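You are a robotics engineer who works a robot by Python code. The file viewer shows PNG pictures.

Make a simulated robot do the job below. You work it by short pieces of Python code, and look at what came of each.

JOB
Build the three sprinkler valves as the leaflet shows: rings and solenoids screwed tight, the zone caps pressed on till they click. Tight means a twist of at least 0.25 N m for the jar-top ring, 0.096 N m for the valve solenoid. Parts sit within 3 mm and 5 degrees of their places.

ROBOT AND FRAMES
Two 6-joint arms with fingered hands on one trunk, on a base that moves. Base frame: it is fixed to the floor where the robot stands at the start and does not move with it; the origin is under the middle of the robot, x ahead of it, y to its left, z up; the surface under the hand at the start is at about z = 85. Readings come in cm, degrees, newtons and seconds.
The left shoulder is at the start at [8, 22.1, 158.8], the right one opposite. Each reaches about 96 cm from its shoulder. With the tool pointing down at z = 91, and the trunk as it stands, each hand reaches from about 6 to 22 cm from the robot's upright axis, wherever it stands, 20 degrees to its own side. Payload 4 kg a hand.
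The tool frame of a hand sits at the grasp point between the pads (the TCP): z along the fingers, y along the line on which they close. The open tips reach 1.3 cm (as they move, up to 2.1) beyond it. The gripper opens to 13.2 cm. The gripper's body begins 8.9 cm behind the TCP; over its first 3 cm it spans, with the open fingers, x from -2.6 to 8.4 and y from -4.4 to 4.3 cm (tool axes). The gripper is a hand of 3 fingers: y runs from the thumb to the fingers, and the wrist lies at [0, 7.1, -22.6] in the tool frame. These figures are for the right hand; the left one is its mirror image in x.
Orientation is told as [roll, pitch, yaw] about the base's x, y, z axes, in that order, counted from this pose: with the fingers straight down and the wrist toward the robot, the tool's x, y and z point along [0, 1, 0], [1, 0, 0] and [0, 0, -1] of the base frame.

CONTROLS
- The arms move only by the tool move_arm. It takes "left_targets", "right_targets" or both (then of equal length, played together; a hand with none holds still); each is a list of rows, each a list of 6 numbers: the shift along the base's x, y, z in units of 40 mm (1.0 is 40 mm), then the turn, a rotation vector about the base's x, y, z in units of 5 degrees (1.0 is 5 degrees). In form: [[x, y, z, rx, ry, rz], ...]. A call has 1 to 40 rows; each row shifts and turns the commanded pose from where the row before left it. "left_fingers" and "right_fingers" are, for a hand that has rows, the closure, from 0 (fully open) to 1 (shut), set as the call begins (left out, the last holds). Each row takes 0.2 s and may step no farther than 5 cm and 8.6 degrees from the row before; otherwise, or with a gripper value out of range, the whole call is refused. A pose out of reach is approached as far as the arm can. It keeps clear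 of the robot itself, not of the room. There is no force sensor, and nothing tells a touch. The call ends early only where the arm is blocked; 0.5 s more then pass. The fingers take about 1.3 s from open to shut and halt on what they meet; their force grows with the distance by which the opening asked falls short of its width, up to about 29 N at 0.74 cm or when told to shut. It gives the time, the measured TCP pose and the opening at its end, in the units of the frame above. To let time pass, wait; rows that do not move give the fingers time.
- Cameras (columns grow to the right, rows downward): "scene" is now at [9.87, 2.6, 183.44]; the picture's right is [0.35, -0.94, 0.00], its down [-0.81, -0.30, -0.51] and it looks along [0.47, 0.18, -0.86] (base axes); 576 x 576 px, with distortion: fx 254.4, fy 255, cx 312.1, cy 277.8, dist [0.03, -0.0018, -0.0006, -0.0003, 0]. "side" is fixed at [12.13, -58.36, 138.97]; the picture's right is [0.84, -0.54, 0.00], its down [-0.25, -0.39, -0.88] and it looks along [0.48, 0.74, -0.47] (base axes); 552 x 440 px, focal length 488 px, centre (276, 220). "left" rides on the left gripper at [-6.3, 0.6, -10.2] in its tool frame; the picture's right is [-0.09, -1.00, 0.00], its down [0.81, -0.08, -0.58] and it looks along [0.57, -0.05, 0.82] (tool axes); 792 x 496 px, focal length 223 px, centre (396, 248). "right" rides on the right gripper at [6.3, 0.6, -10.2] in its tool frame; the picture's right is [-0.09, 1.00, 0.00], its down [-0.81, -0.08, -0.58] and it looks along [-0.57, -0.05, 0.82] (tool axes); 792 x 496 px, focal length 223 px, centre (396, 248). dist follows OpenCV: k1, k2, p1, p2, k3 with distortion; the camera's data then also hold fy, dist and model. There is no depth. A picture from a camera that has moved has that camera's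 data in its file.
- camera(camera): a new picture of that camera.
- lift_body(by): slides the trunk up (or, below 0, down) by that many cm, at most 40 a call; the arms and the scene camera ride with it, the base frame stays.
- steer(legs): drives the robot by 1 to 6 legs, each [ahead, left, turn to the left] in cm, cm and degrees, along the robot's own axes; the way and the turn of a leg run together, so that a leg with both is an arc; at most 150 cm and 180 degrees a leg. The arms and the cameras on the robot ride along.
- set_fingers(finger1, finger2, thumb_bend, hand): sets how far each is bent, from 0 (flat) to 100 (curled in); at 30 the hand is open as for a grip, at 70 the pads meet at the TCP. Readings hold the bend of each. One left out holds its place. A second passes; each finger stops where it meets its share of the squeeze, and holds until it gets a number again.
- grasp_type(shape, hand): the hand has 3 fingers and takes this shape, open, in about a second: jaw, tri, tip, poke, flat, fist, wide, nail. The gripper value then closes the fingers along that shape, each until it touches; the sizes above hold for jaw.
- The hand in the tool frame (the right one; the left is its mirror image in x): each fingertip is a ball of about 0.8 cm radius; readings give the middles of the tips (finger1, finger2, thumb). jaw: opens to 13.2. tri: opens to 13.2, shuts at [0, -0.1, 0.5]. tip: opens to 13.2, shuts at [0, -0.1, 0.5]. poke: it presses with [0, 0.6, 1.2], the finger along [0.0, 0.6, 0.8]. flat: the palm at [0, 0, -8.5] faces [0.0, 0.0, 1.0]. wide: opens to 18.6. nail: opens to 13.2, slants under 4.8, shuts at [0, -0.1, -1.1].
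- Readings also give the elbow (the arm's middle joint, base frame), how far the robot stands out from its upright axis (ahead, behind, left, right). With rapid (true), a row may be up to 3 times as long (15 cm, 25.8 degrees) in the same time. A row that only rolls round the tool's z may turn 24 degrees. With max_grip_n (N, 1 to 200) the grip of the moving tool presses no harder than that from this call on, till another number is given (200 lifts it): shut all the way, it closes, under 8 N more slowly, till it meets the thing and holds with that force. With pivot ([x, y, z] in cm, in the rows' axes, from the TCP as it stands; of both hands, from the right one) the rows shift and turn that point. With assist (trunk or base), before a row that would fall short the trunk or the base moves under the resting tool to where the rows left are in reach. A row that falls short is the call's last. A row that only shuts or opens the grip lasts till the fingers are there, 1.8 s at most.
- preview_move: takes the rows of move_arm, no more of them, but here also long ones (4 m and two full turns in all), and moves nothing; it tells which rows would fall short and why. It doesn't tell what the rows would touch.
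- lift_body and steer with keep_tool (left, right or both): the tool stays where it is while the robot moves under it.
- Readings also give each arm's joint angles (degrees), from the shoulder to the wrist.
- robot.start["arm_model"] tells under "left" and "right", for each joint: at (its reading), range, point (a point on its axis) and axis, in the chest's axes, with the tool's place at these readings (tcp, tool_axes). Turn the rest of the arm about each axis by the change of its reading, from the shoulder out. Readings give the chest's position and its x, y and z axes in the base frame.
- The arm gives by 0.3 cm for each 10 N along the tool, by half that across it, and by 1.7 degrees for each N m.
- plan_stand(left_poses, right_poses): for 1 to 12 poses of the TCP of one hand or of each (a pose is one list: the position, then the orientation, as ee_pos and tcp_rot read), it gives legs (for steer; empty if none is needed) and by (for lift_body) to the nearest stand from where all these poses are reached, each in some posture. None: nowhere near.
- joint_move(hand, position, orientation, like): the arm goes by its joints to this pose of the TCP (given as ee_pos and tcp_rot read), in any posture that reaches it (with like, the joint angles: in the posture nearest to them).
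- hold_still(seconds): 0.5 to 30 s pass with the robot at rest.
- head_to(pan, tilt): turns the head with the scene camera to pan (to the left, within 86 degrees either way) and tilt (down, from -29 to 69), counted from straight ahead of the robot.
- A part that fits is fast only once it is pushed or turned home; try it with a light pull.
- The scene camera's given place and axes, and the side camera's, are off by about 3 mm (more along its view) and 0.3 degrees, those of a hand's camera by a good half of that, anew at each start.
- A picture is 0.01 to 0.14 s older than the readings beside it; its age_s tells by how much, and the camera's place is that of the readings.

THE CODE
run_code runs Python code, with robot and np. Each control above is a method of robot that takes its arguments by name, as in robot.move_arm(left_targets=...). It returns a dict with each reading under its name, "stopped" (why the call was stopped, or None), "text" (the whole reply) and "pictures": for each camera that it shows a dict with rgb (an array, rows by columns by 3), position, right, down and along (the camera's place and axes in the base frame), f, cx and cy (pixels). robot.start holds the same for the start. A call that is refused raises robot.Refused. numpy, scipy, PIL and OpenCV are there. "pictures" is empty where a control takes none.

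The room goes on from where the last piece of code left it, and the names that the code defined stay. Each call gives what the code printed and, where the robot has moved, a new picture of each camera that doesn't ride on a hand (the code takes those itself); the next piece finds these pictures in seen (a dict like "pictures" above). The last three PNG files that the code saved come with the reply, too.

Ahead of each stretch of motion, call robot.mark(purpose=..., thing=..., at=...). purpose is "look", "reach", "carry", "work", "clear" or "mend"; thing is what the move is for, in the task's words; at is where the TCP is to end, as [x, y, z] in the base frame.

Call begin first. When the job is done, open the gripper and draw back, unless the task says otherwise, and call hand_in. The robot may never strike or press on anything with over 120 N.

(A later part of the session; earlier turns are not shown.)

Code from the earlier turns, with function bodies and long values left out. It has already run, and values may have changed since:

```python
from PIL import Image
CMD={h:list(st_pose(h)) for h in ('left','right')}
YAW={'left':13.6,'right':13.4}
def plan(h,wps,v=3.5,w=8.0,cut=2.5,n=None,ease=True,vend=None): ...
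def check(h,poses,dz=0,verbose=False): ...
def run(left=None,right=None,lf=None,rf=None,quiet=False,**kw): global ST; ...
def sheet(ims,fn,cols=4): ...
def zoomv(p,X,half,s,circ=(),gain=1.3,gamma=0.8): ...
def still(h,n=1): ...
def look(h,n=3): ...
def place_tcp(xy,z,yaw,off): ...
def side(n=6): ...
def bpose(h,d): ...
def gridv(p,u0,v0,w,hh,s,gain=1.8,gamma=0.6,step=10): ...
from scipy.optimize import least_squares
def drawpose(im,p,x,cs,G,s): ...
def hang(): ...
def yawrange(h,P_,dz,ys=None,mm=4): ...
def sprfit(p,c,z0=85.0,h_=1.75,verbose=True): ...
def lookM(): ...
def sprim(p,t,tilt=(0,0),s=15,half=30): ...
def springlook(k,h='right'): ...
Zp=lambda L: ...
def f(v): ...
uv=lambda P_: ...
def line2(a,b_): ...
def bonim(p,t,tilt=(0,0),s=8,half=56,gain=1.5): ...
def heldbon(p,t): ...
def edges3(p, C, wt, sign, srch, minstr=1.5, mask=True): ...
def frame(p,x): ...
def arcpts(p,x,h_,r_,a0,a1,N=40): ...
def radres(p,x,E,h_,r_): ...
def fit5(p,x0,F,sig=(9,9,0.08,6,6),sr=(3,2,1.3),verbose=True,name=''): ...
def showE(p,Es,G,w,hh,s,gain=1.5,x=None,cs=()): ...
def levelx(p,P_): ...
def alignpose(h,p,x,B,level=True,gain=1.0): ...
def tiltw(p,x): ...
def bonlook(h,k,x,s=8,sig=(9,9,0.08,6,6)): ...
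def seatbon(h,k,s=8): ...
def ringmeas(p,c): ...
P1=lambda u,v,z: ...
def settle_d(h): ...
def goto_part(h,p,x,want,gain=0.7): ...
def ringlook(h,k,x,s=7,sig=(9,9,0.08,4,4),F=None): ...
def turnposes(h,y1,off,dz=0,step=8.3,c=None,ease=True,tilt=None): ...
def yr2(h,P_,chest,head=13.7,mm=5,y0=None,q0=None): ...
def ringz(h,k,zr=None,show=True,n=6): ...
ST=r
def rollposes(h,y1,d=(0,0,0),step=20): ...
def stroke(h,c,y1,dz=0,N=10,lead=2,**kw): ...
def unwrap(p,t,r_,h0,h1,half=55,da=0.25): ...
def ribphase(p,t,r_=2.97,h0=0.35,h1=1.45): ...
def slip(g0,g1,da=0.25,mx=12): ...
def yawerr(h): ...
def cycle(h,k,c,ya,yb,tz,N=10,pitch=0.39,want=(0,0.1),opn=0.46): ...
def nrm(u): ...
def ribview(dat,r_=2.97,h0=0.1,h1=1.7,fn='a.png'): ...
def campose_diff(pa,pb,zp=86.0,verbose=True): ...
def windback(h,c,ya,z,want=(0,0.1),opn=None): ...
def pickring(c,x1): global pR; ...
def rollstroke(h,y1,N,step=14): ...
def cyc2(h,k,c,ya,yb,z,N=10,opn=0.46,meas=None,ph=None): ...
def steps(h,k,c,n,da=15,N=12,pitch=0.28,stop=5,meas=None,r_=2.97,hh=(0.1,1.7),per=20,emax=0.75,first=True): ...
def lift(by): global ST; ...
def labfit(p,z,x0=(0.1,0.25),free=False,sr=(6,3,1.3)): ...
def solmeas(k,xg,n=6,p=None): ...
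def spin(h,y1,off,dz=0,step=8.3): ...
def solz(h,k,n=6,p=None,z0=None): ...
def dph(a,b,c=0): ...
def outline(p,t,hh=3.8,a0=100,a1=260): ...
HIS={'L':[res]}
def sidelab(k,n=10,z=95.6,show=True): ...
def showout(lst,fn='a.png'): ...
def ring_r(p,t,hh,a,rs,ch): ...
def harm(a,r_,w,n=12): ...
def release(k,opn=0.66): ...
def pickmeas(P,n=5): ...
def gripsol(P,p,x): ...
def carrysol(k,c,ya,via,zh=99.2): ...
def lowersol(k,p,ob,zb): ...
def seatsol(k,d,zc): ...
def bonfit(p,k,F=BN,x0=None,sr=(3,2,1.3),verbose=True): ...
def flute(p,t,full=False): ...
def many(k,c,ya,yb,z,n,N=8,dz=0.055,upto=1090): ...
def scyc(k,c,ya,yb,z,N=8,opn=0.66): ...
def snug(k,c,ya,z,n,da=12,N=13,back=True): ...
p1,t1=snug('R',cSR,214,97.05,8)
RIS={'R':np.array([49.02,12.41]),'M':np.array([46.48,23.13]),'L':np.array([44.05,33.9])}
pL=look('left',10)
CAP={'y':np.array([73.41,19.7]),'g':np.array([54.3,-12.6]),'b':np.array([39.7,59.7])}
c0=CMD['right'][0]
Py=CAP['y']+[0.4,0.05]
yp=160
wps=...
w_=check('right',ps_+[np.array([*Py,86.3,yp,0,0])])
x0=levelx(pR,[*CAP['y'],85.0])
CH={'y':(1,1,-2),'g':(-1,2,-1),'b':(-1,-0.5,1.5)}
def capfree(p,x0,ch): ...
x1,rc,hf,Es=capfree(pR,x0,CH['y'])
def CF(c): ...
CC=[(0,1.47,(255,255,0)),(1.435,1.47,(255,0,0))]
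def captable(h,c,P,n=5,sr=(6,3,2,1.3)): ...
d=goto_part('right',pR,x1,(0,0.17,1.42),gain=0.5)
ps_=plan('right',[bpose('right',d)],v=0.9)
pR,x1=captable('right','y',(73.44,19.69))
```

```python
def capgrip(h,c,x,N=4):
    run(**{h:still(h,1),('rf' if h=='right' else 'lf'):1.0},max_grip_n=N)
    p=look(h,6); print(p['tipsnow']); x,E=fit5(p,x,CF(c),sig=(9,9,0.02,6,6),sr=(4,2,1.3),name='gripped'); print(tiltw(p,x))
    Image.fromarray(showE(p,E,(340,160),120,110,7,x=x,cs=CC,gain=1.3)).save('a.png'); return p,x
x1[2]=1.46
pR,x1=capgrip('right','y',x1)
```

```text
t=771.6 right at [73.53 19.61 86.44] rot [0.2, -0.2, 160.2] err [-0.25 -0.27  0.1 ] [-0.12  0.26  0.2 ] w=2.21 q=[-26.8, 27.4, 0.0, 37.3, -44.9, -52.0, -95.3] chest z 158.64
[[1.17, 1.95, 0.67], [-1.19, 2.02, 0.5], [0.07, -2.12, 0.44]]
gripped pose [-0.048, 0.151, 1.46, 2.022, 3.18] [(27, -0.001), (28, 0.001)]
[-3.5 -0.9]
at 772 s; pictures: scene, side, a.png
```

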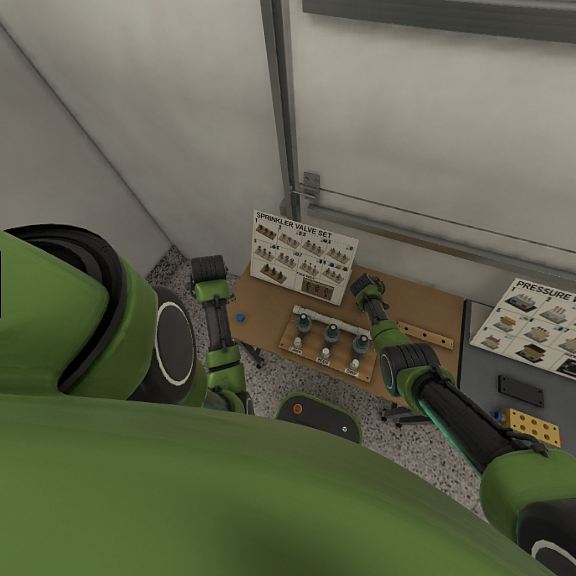

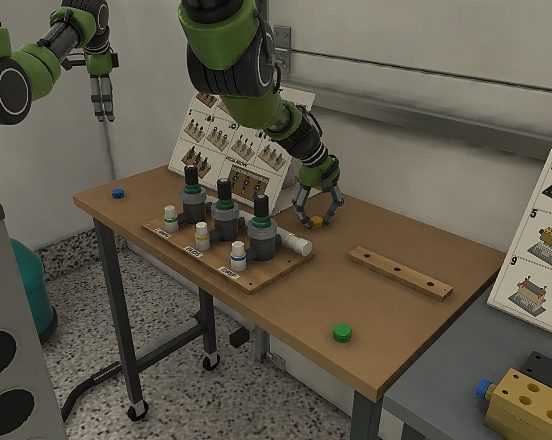

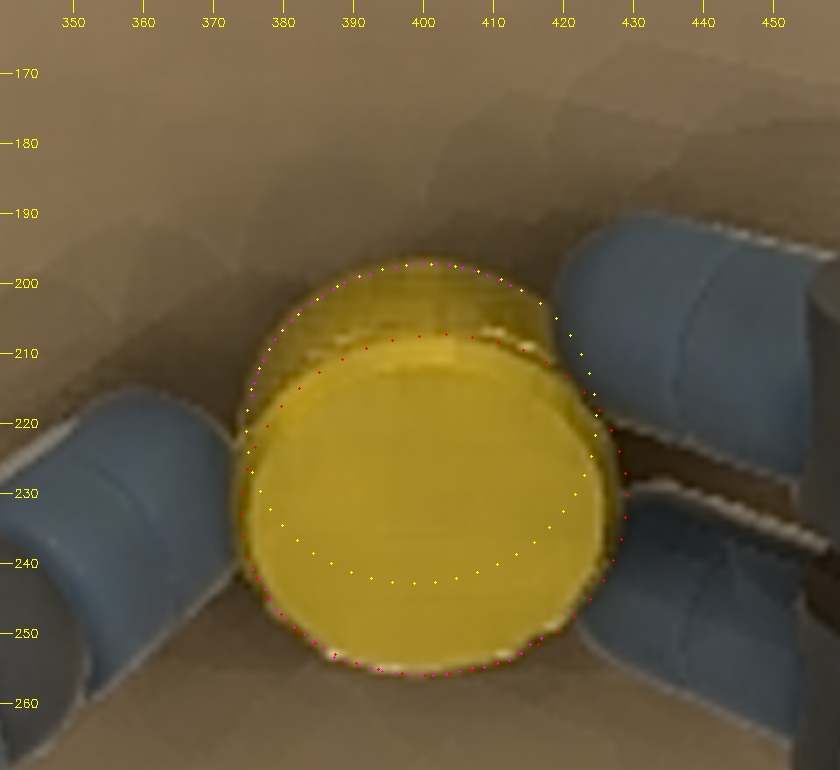

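```python
xg=x1.copy(); c0=CMD['right'][0]
Pt=place_tcp(RIS['M']-np.array([-0.3,-0.15]),94.6,138,xg[:2])
wps=[(c0[0],c0[1],91,160),(61,21.3,102.8,158),(Pt[0]+1.0,Pt[1],103,150),(*Pt[:2],99.5,143),(*Pt,138)]
ps_=[np.array([*(c0+[0,0,0.7]),160,0,0])]; sv=CMD['right'][0].copy(); CMD['right'][0]=ps_[0][:3].copy(); ps_+=plan('right',wps,v=3.5,w=7.5,cut=1.8); CMD['right'][0]=sv
print(np.array(ps_)[:,:4].round(1),check('right',ps_+[np.array([*Pt[:2],90.6,138,0,0])]))
```

```text
[[ 73.8  19.9  87.  160. ]
 [ 73.8  19.9  88.9 160. ]
 [ 72.7  20.   91.9 159.8]
 [ 70.3  20.3  94.2 159.5]
 [ 67.9  20.5  96.5 159.1]
 [ 65.4  20.8  98.7 158.7]
 [ 63.   21.1 101.  158.3]
 [ 60.2  21.4 102.7 157.5]
 [ 56.9  21.9 102.9 155.5]
 [ 53.6  22.3 102.9 153.5]
 [ 50.3  22.8 103.  151.5]
 [ 47.5  23.1 101.7 147.4]
 [ 46.9  23.1  98.4 142. ]
 [ 46.9  23.1  95.8 139.2]
 [ 46.9  23.1  94.6 138. ]] ((np.float64(7.9), 11, array([ -57.,    2.,   99.,  -41., -107.,  -87.])), array([-58.,   5.,  77., -37., -98., -67.]))
at 772 s; pictures: none, as the robot has not moved
```

```python
robot.mark(purpose='carry',thing='yellow zone cap',at=[46.6,23.0,92.6])
run(right=ps_+ps_[-1:]*2)
pR=look('right',8); x1,E=fit5(pR,xg,CF('y'),sig=(9,9,0.02,6,6),sr=(4,2,1.3),name='cap'); print(tiltw(pR,x1),frame(pR,x1)[0])
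xr=levelx(pR,[*RIS['M'],91.38])
im=showE(pR,E,(350,140),100,130,9,x=x1,cs=CC,gain=1.1); im=drawpose(im,pR,xr,[(0,1.0,(0,255,255)),(-2.0,1.45,(255,0,255)),(-2.0,1.1,(0,0,255))],(350,140),9)
Image.fromarray(np.hstack([im,gridv(pR,350,140,100,130,9,gain=1.0,gamma=1.0)])).save('a.png')
```

```text
t=775.3 right at [46.36 23.03 94.56] rot [0.1, -0.4, 138.3] err [-0.5  -0.11 -0.04] [0.19 0.36 0.3 ] w=2.22 q=[-58.2, 3.2, 0.0, 86.1, -37.1, -104.1, -71.1] chest z 158.7
cap pose [-0.111, 0.124, 1.455, 2.548, 3.734] [(26, 0.006), (26, 0.008)]
[-4.2  0.4] [46.41 23.17 93.14]
at 775 s; pictures: scene, side, a.png
```

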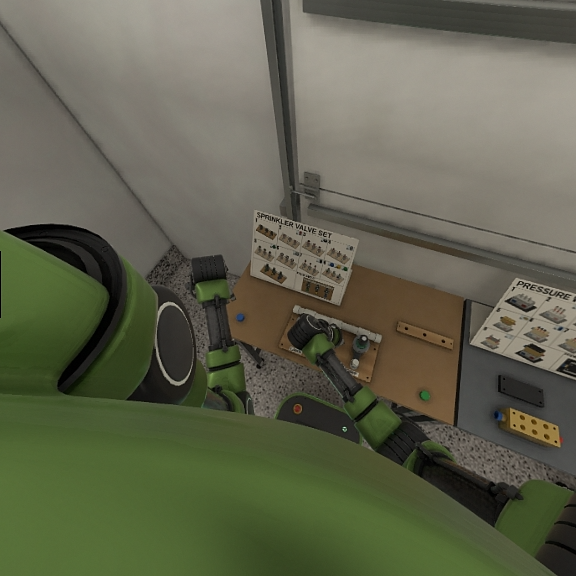

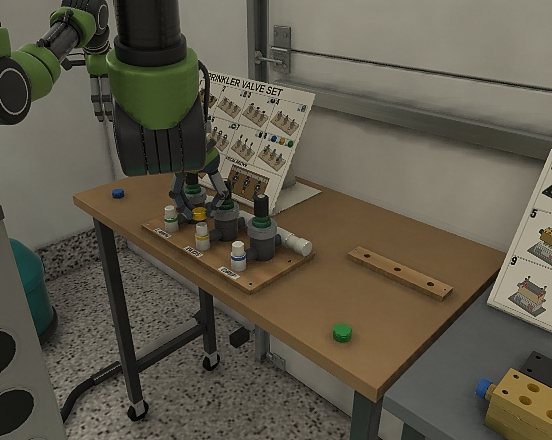

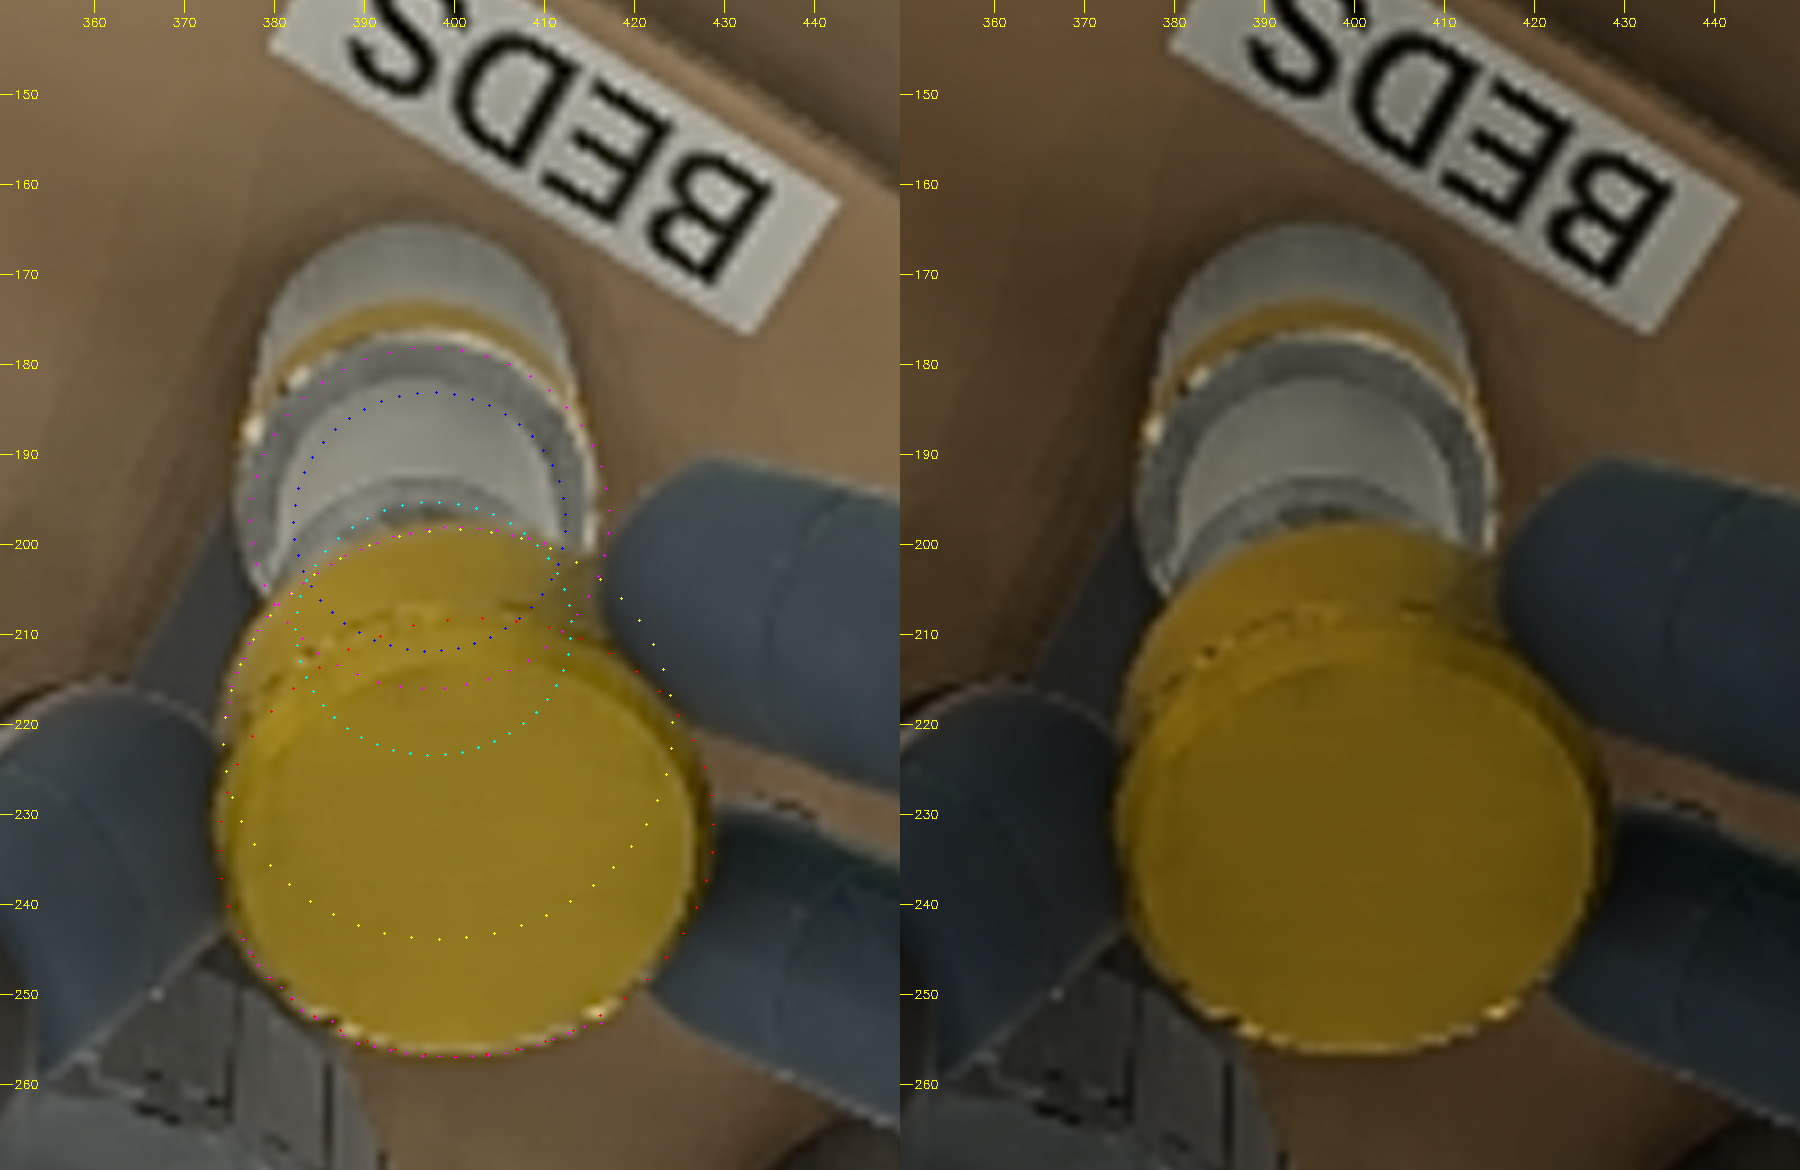

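```python
ims=[]
for p_,k in ((HIS['R'][-1][3],'R'),(HIS['M'][-1][3],'M'),(p1,'R'),(HIS['L'][-1][0],'L')):
    ims.append(zoomv(p_,[*RIS[k],90],40,6,circ=[(RIS[k],91.38,0.9,(255,0,0)),(RIS[k],89.4,1.45,(255,0,255))],gain=1.0,gamma=1))
ps=side(20)
ims+=[zoomv(ps,[*RIS[k],90],20,12,circ=[(RIS[k],91.38,0.9,(255,0,0)),(RIS[k],89.4,1.45,(255,0,255)),(RIS[k],86.2,1.45,(0,255,255))],gain=1.0,gamma=1) for k in 'RML']
ims.append(zoomv(pL,[*RIS['R'],90],20,12,circ=[(RIS['R'],91.38,0.9,(255,0,0)),(RIS['R'],89.4,1.45,(255,0,255))],gain=1.0,gamma=1))
sheet(ims,'a.png',4)
```

```text
at 775 s; pictures: a.png
```

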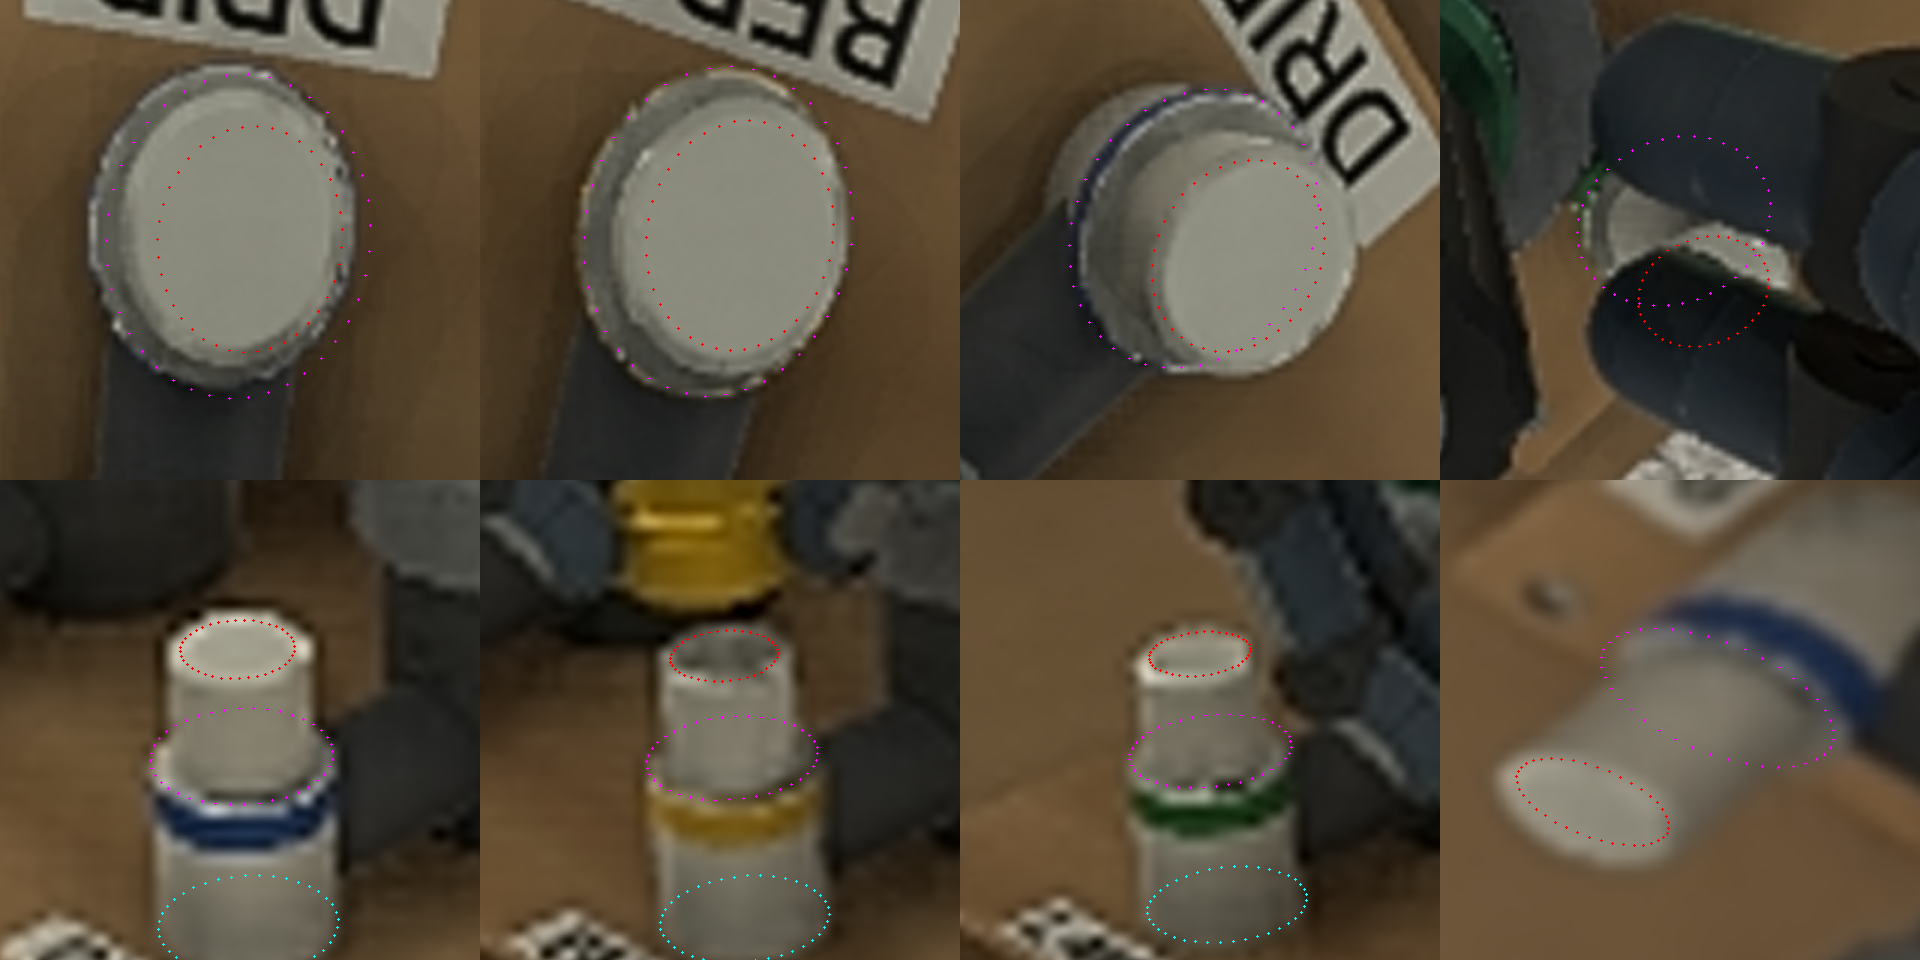

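```python
def circfree(p,x0,h_,r_,a0,a1,ch,sg,ms=0.8,free='r'):
    x=np.array(x0,float)
    for s_ in (3,2,1.3):
        E=edges3(p,arcpts(p,x,h_,r_,a0,a1,40),ch,sg,s_,ms)
        v=least_squares(lambda v:radres(p,np.r_[v[:2],x[2:]],E,h_,v[2])/0.025,[x[0],x[1],r_],loss='soft_l1').x; x[:2]=v[:2]; r_=v[2]
    print(f'h {h_} centre',frame(p,x)[0].round(3),'r',round(r_,3),len(E)); return x,E
xr0=levelx(pR,[46.5,23.0,91.38]); Es=[]
for a in ((-1.98,1.1,-90,90,(1,1,1),-1),(-0.16,1.1,-70,70,(1,1,1),1),(-5.18,1.42,-75,75,(0,0,1),-1),(-2.85,1.45,-75,75,(-1,0,1),1)):
    x_,E=circfree(pR,xr0,*a); Es.append(E)
Image.fromarray(showE(pR,Es,(365,155),70,70,14,gain=1.1)).save('a.png')
```

```text
h -1.98 centre [46.48 23.03 91.38] r 1.109 40
h -0.16 centre [46.52 23.07 91.38] r 1.096 37
h -5.18 centre [46.48 23.03 91.38] r 1.461 40
h -2.85 centre [46.58 23.12 91.38] r 1.593 38
at 775 s; pictures: a.png
```

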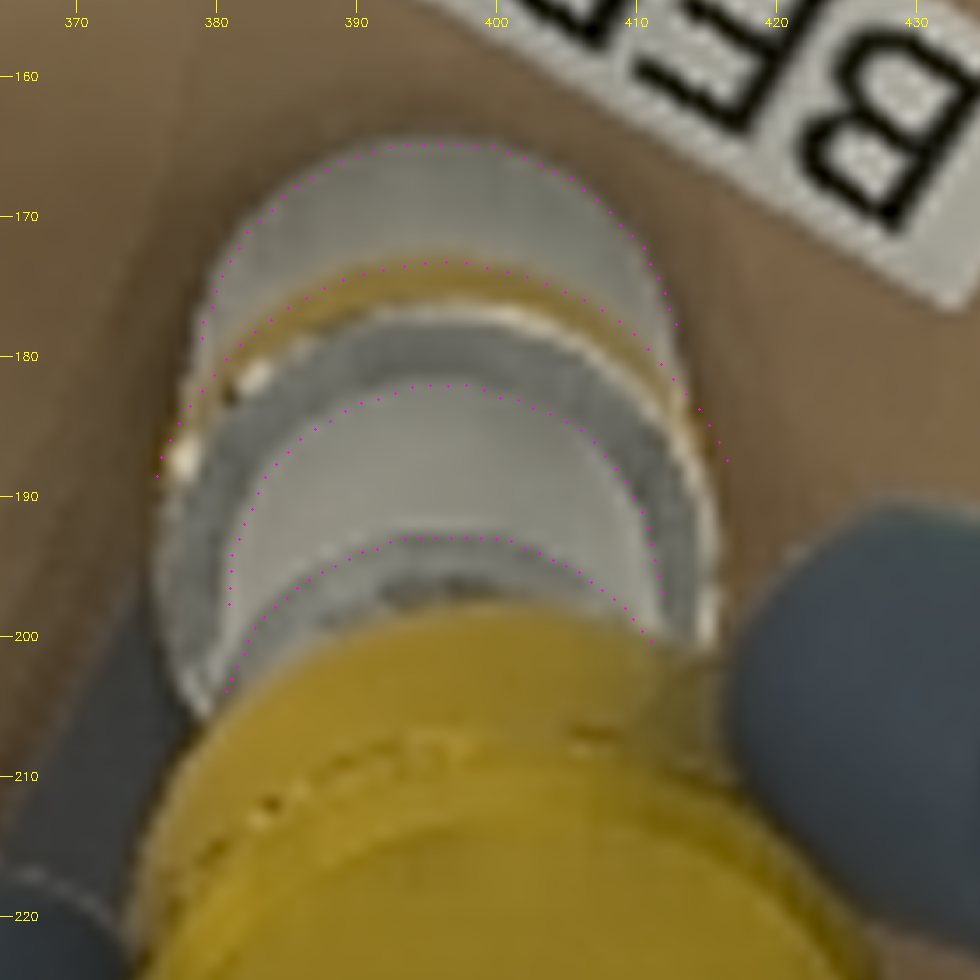

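```python
RSF=[(-1.98,1.11,-80,80,(1,1,1),-1,0.8),(-5.18,1.46,-70,70,(0,0,1),-1,0.8)]
def risfit(p,k,F=RSF):
    best=None
    for d in ((0,0),(0.15,0),(-0.15,0),(0,0.15),(0,-0.15)):
        x,E=fit5(p,levelx(p,[*(RIS[k]+np.array(d)),91.38]),F,sig=(9,9,0.01,.01,.01),sr=(3,2,1.3),verbose=False)
        sc=sum((np.abs(radres(p,x,e,f[0],f[1]))<0.03).sum() for e,f in zip(E,F) if len(e))
        if best is None or sc>best[0]: best=(sc,x,E)
    return best[1],best[2],best[0]
def capmeas(h,c,k,xg,n=6,zs=0.02,p=None,F=RSF,ts=6):
    p=p or look(h,n); x,E=fit5(p,xg,CF(c),sig=(9,9,zs,ts,ts),sr=(4,2,1.3),name='cap'); xr,Er,sc=risfit(p,k,F); o=frame(p,x)[0]; orr=frame(p,xr)[0]
    print('   tilt',tiltw(p,x),'cap bottom',o.round(2),'riser',orr[:2].round(2),sc,'off',(o-orr)[:2].round(2),'tcp',p['tcp'].round(2),'cmd z',CMD[h][0][2].round(2),'err z',round(ST[h+'_ee_pos'][2]-CMD[h][0][2],2),p['tipsnow'])
    Image.fromarray(showE(p,E+Er,(345,150),110,120,8,x=x,cs=CC,gain=1.2)).save('a.png'); return p,x,orr
_,x1,orr=capmeas('right','y','M',xg,p=pR)
xg=x1.copy(); xl_=x1.copy(); xl_[3:]=[2.0,3.2]
w=list(alignpose('right',pR,xl_,[orr[0],orr[1],91.65],gain=0.9)); print(np.round(w,2),CMD['right'][0])
ps_=plan('right',[tuple(w)],v=0.8,w=2); print(check('right',ps_)); run(right=ps_+ps_[-1:])
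pR,x1,orr=capmeas('right','y','M',xg)
```

```text
cap pose [-0.111, 0.124, 1.455, 2.548, 3.734] [(26, 0.006), (26, 0.008)]
   tilt [-4.2  0.4] cap bottom [46.41 23.17 93.14] riser [46.48 23.03] 75 off [-0.07  0.14] tcp [46.44 23.   94.6 ] cmd z 94.6 err z -0.04 [[1.25, 1.77, 0.46], [-1.26, 1.88, 0.52], [0.04, -1.95, 0.41]]
[ 47.    23.01  93.1  137.95   1.93  -2.83] [46.86 23.14 94.6 ]
((np.float64(11.9), 0, array([ -57.,    4.,   84.,  -37., -103.,  -72.])), array([ -55.,    5.,   82.,  -34., -101.,  -72.]))
t=776.7 right at [46.69 22.86 93.19] rot [2.0, -3.0, 138.2] err [-0.31 -0.15  0.09] [0.07 0.18 0.25] w=2.21 q=[-55.9, 3.8, 0.0, 83.3, -34.3, -101.6, -72.1] chest z 158.7
cap pose [-0.124, 0.096, 1.453, 2.887, 4.534] [(26, 0.004), (26, 0.002)]
   tilt [-1.8  0.3] cap bottom [46.58 22.94 91.52] riser [46.43 23.  ] 64 off [ 0.16 -0.06] tcp [46.66 22.77 92.97] cmd z 93.1 err z 0.09 [[1.25, 1.77, 0.46], [-1.26, 1.88, 0.52], [0.04, -1.95, 0.41]]
at 777 s; pictures: scene, side, a.png
```

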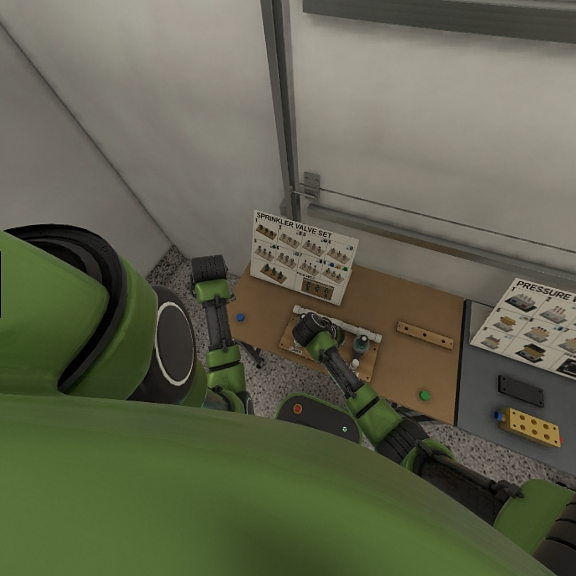

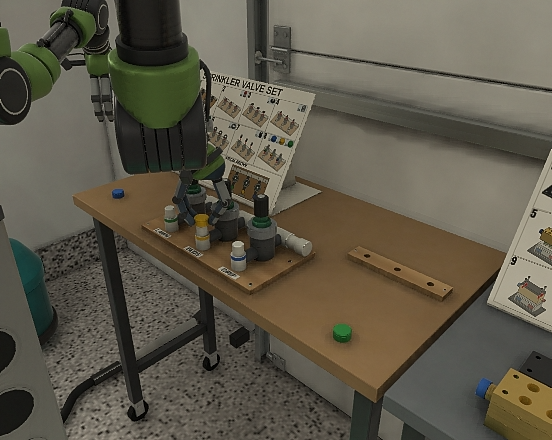

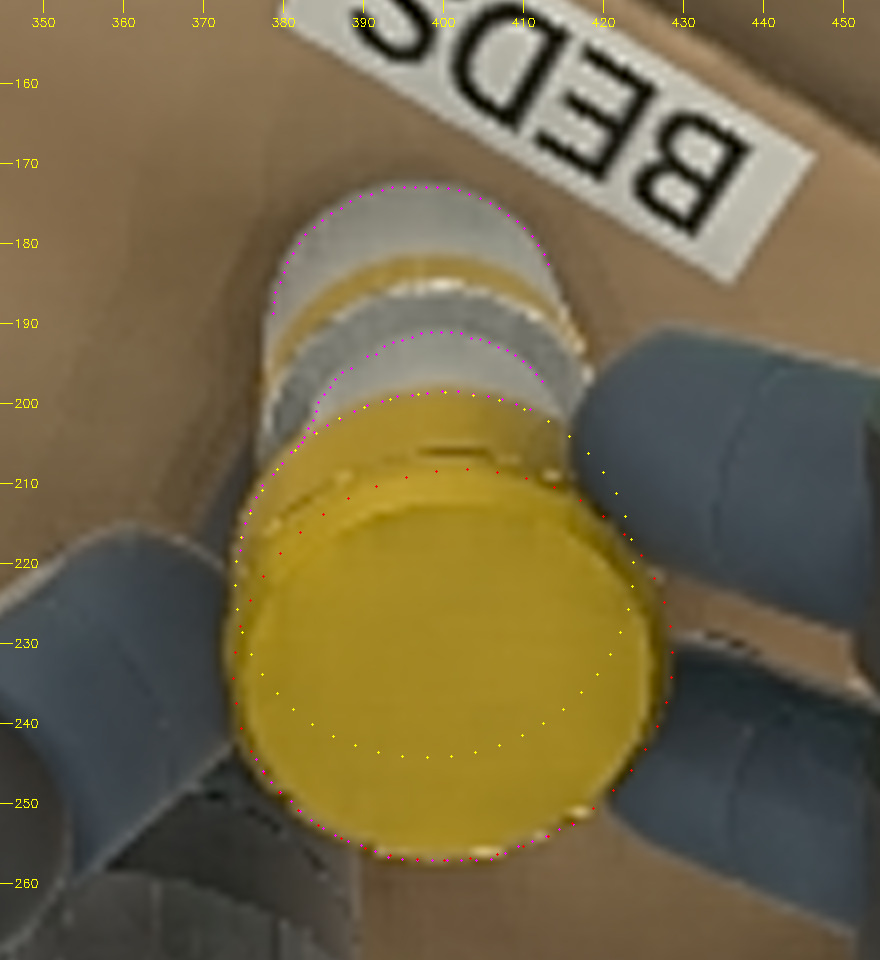

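```python
w=np.array(bpose('right',[-0.12,0.045,-0.12])); run(right=[w,w])
pR,x1,orr=capmeas('right','y','M',xg)
```

```text
t=777.1 right at [46.6  22.88 93.05] rot [1.9, -3.0, 138.2] err [-0.28 -0.17  0.07] [0.14 0.11 0.25] w=2.21 q=[-56.2, 3.8, 0.0, 83.2, -34.2, -101.6, -71.8] chest z 158.7
cap pose [-0.125, 0.101, 1.454, 3.022, 3.696] [(26, 0.0), (26, 0.002)]
   tilt [-1.2 -0.3] cap bottom [46.46 23.1  91.43] riser [46.43 23.06] 68 off [0.03 0.04] tcp [46.54 22.93 92.88] cmd z 92.98 err z 0.07 [[1.25, 1.77, 0.46], [-1.26, 1.88, 0.52], [0.04, -1.95, 0.41]]
at 777 s; pictures: scene, side, a.png
```

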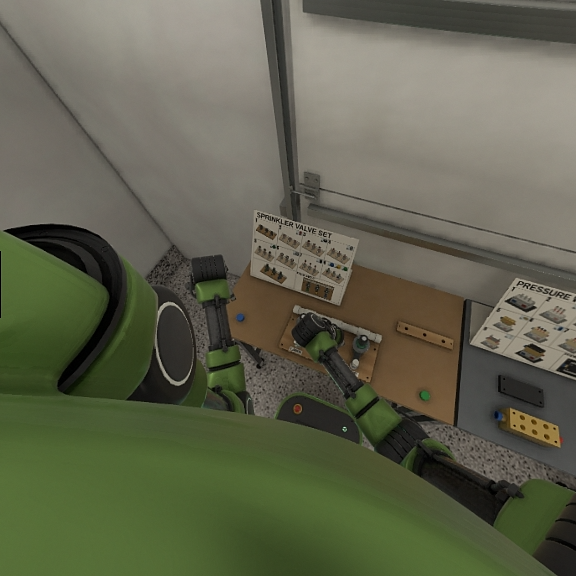

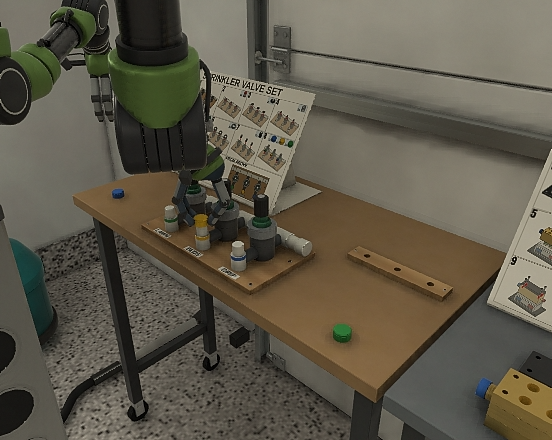

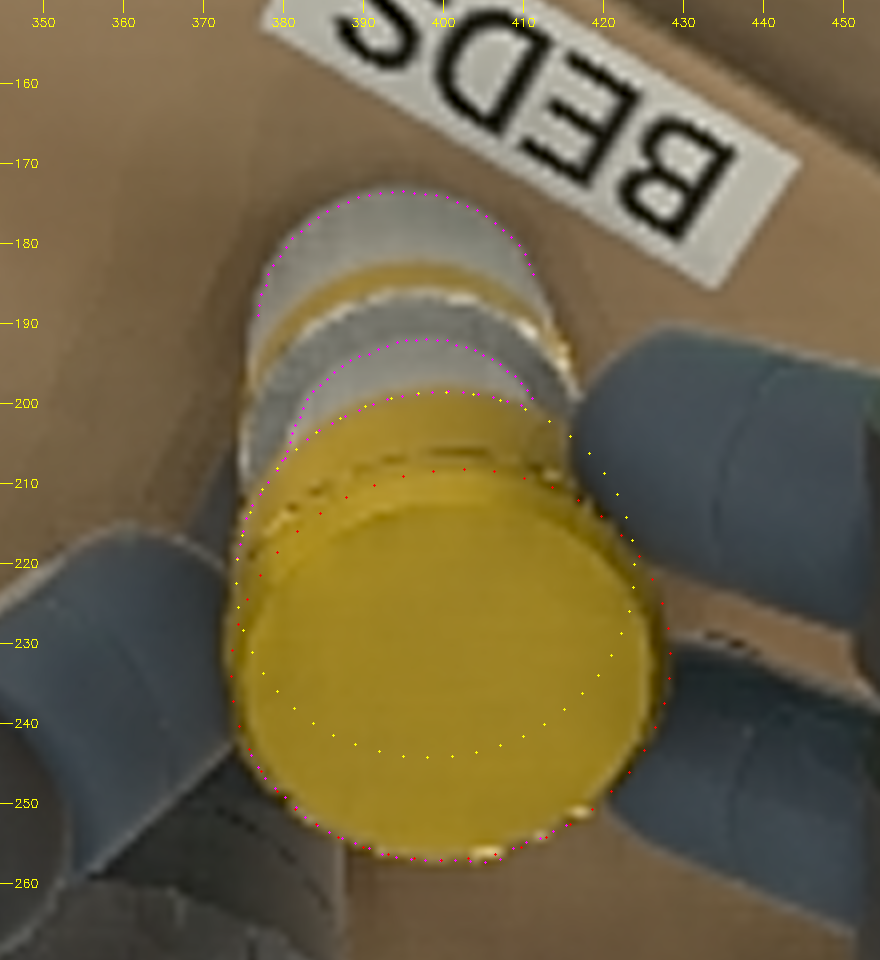

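```python
def down(h,dz,d=(0,0),v=0.3,**kw):
    w=np.array(bpose(h,[d[0],d[1],0])); n=max(1,int(np.ceil(abs(dz)/v))); ps=[]
    for f in list(np.arange(1,n+1)/n)+[1]: x=w.copy(); x[2]-=f*dz; ps.append(x)
    return run(**{h:ps},**kw)
xg=np.array([-0.125,0.1,1.455,2.9,3.9]); pa=pR
down('right',0.7)
pR,x1,orr=capmeas('right','y','M',xg); campose_diff(pa,pR)
```

```text
t=778.1 right at [46.5  22.93 92.45] rot [1.9, -3.0, 138.2] err [-0.38 -0.12  0.17] [0.14 0.11 0.25] w=2.21 q=[-56.3, 4.0, 0.0, 81.9, -34.1, -100.8, -71.1] chest z 158.7
cap pose [-0.145, 0.076, 1.451, 3.124, 4.103] [(25, 0.006), (26, 0.006)]
   tilt [-1.6 -0.2] cap bottom [46.31 23.15 90.82] riser [46.29 23.1 ] 62 off [0.02 0.05] tcp [46.36 22.97 92.27] cmd z 92.28 err z 0.17 [[1.25, 1.77, 0.46], [-1.26, 1.88, 0.52], [0.04, -1.95, 0.41]]
hand turned [-0.07 -0.01  0.03] moved [-0.08  0.07 -0.51] 398 pts, med res 0.044
at 778 s; pictures: scene, side, a.png
```

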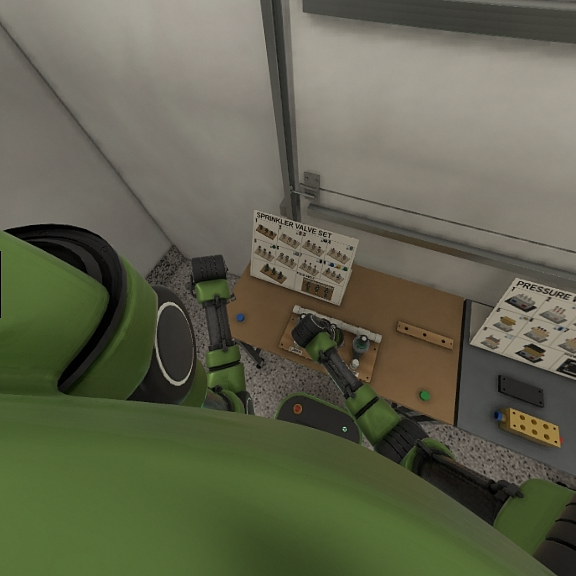

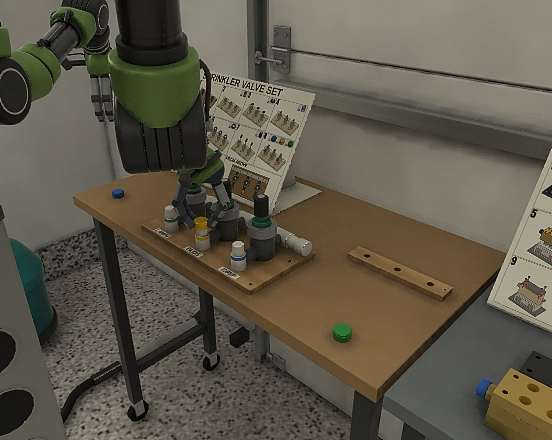

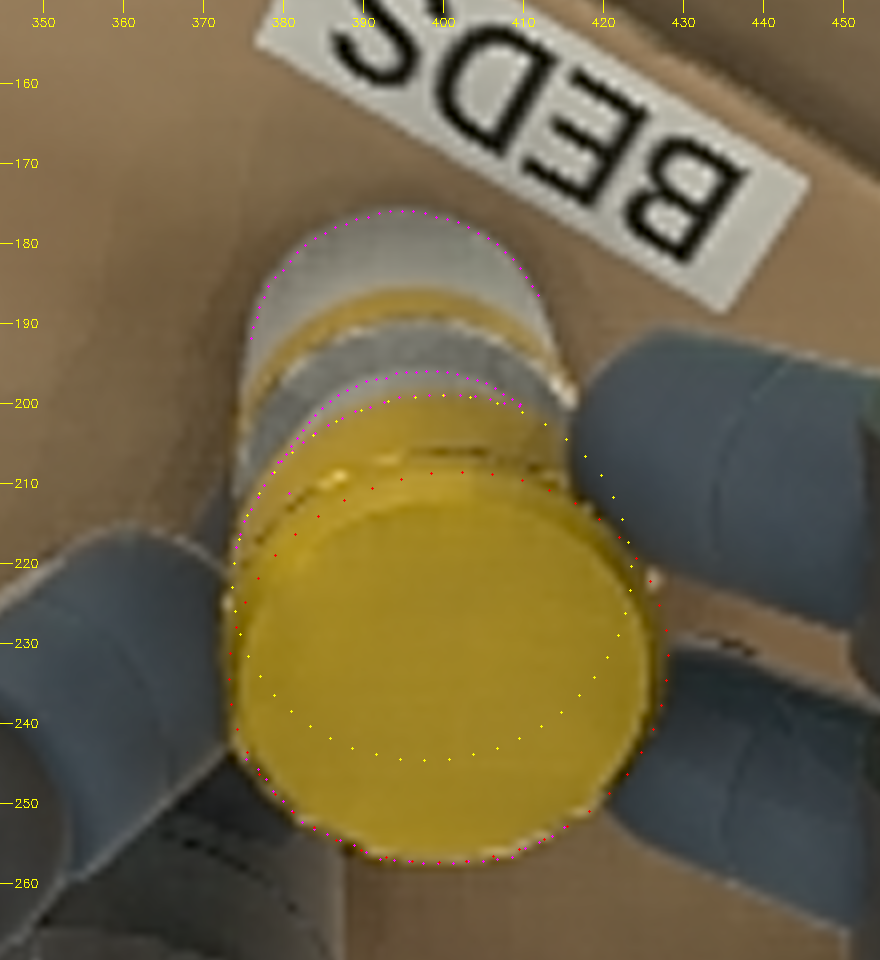

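```python
robot.mark(purpose='work',thing='yellow zone cap',at=[46.5,23.0,91.4])
pa=pR; run(right=still('right',1),rf=1.0,max_grip_n=22)
pR,x1,orr=capmeas('right','y','M',xg,n=4); campose_diff(pa,pR); pa=pR
down('right',0.6)
pR,x1,orr=capmeas('right','y','M',xg); campose_diff(pa,pR)
```

```text
t=778.8 right at [46.52 22.89 92.42] rot [1.9, -3.0, 138.2] err [-0.36 -0.16  0.14] [0.14 0.11 0.25] w=2.25 q=[-56.3, 3.9, 0.0, 81.9, -34.1, -100.8, -71.1] chest z 158.63
cap pose [-0.204, 0.097, 1.444, 3.377, 5.438] [(23, 0.012), (25, 0.02)]
   tilt [-2.8  0.5] cap bottom [46.35 23.17 90.8 ] riser [46.29 23.1 ] 61 off [0.07 0.08] tcp [46.38 22.94 92.24] cmd z 92.28 err z 0.14 [[1.21, 1.68, 0.54], [-1.19, 1.81, 0.52], [0.06, -1.76, 0.31]]
hand turned [ 0.02 -0.02 -0.03] moved [ 0.02 -0.02 -0.02] 400 pts, med res 0.024
t=779.7 right at [46.54 22.82 91.79] rot [1.9, -3.0, 138.2] err [-0.34 -0.23  0.11] [0.14 0.11 0.25] w=2.25 q=[-56.2, 4.1, 0.0, 80.8, -34.0, -99.9, -70.7] chest z 158.65
cap pose [-0.198, 0.111, 1.439, 3.665, 4.356] [(22, 0.016), (24, 0.019)]
   tilt [-2.3 -0.4] cap bottom [46.57 23.21 90.28] riser [46.48 23.12] 53 off [0.08 0.09] tcp [46.6  22.98 91.71] cmd z 91.68 err z 0.11 [[1.21, 1.68, 0.54], [-1.19, 1.81, 0.52], [0.06, -1.76, 0.31]]
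hand turned [-0.    0.    0.02] moved [ 0.01  0.03 -0.46] 399 pts, med res 0.028
at 780 s; pictures: scene, side, a.png
```

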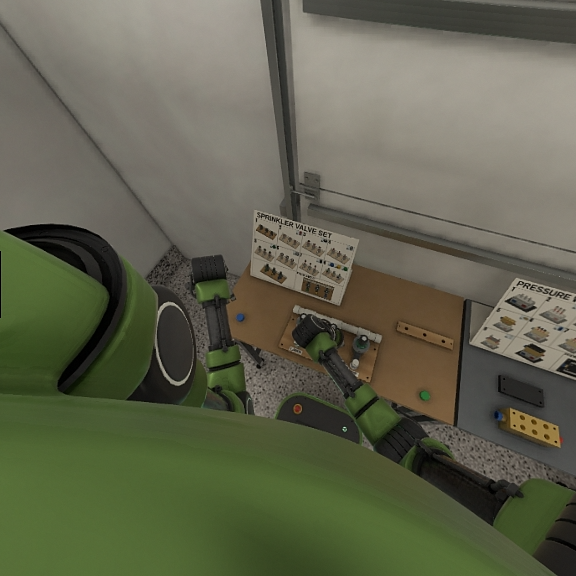

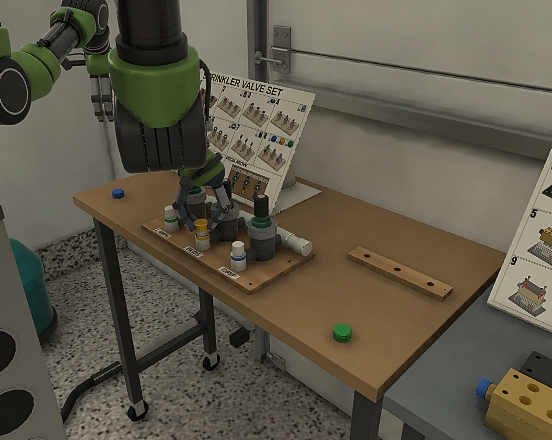

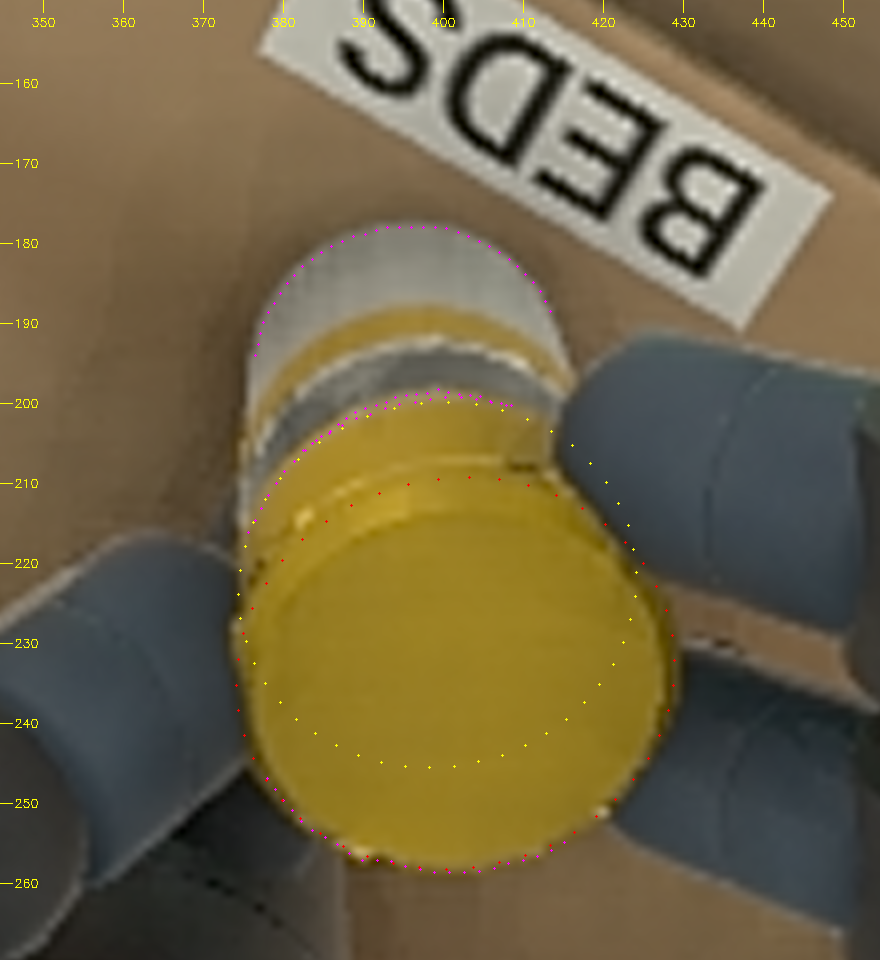

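```python
RSF1=RSF[1:]
pa=pR; down('right',0.5)
pR,x1,orr=capmeas('right','y','M',xg,F=RSF1); campose_diff(pa,pR)
```

```text
t=780.3 right at [46.69 22.89 91.71] rot [1.8, -3.1, 138.2] err [-0.19 -0.16  0.53] [0.28 0.12 0.24] w=2.28 q=[-56.1, 4.2, 0.0, 80.4, -33.9, -99.6, -70.6] chest z 158.77
cap pose [-0.215, 0.12, 1.414, 3.765, 3.827] [(23, 0.018), (24, 0.022)]
   tilt [-1.9 -0.9] cap bottom [46.61 23.17 90.18] riser [46.5  23.05] 35 off [0.12 0.11] tcp [46.65 22.91 91.59] cmd z 91.18 err z 0.53 [[1.21, 1.68, 0.54], [-1.21, 1.78, 0.44], [0.06, -1.76, 0.31]]
hand turned [ 0.11 -0.04 -0.  ] moved [ 0.02  0.02 -0.09] 400 pts, med res 0.018
at 780 s; pictures: scene, side, a.png
```

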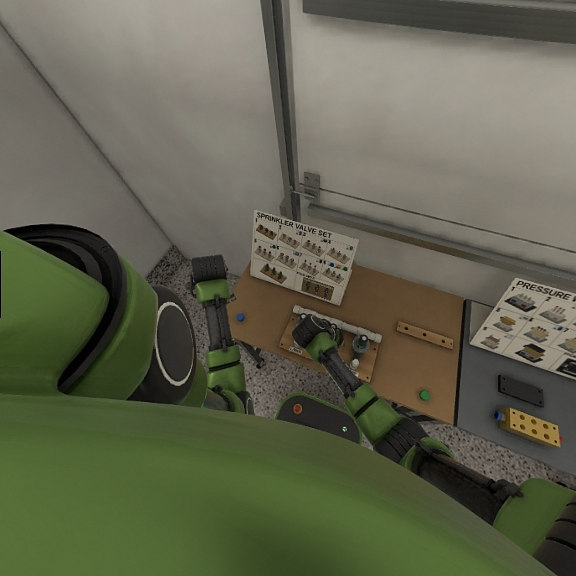

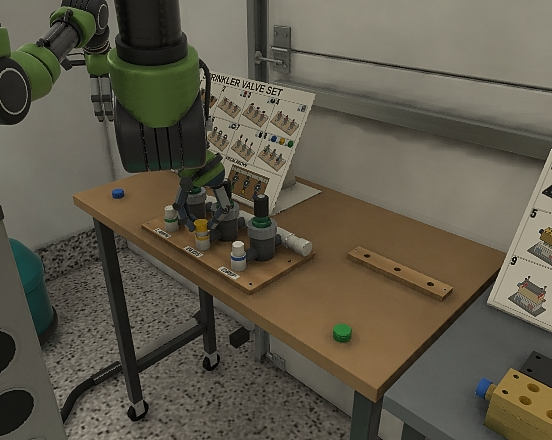

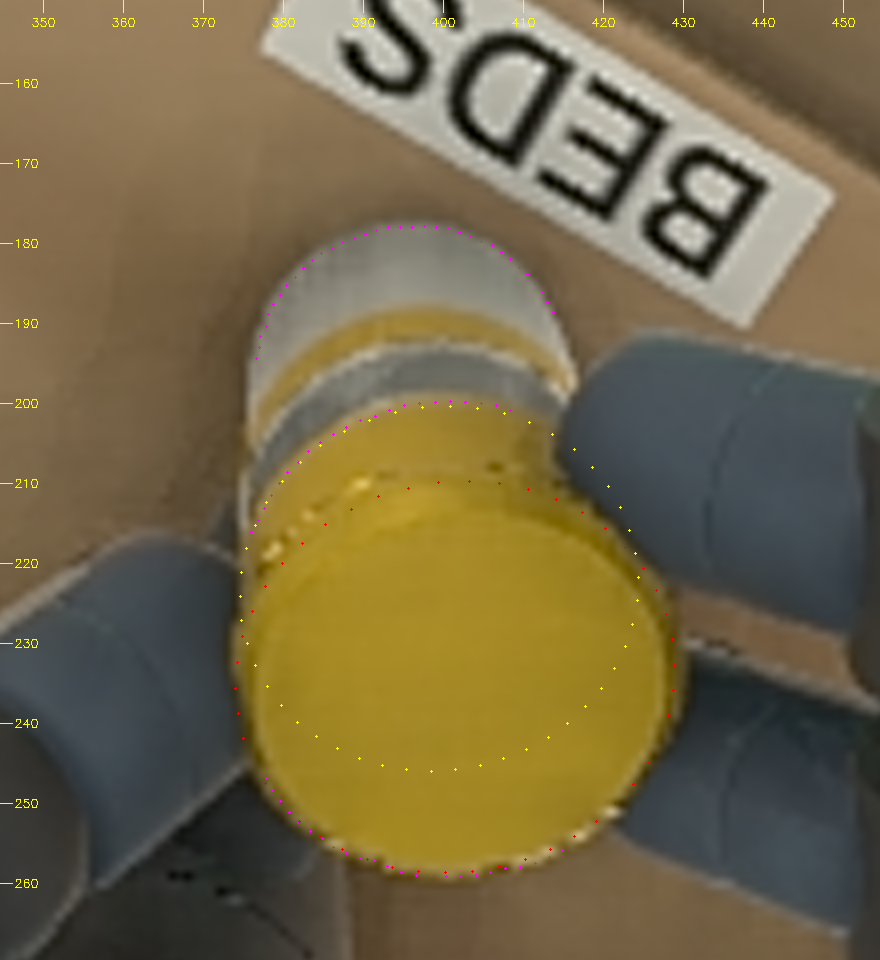

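```python
def capz(h,c,k,p=None,n=8,z0=90.3):
    p=p or look(h,n); xr,Er,sc=risfit(p,k,RSF1); orr=frame(p,xr)[0]
    x,E=fit5(p,levelx(p,[orr[0],orr[1],z0]),CF(c),sig=(.003,.003,9,.01,.01),sr=(5,3,2,1.3),verbose=False)
    for _ in range(2):
        z=frame(p,x)[0][2]; x,E=fit5(p,levelx(p,[orr[0],orr[1],z]),CF(c),sig=(.003,.003,9,.01,.01),sr=(2,1.3),verbose=False)
    x2,E2=fit5(p,x,CF(c),sig=(9,9,9,.01,.01),sr=(2,1.3),verbose=False); o=frame(p,x)[0]
    print('on axis: cap bottom z',o[2].round(3),[(len(e),round(float(np.median(radres(p,x,e,f[0],f[1]))),3)) for e,f in zip(E,CF(c))],'in tool',x[:3].round(2),'| free',(frame(p,x2)[0]-[orr[0],orr[1],0]).round(2),'riser',orr[:2].round(2),sc)
    return p,o[2],showE(p,E+Er,(345,150),110,120,6,x=x,cs=CC,gain=1.2)
def sidecap(k,z=90.1,n=16):
    p=side(n); return p,zoomv(p,[*RIS[k],90.2],18,20,circ=[(RIS[k],z,1.5,(255,0,0)),(RIS[k],z+1.55,1.3,(0,0,255)),(RIS[k],89.4,1.45,(255,0,255))],gain=1.3,gamma=0.8)
_,z,im=capz('right','y','M',p=pR); sM1,ia=sidecap('M',90.3); Image.fromarray(np.hstack([im,ia])).save('a.png')
```

```text
on axis: cap bottom z 90.435 [(22, -0.028), (24, -0.011)] in tool [-0.04  0.14  1.17] | free [-0.    0.05 90.39] riser [46.5  23.05] 35
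at 780 s; pictures: a.png
```

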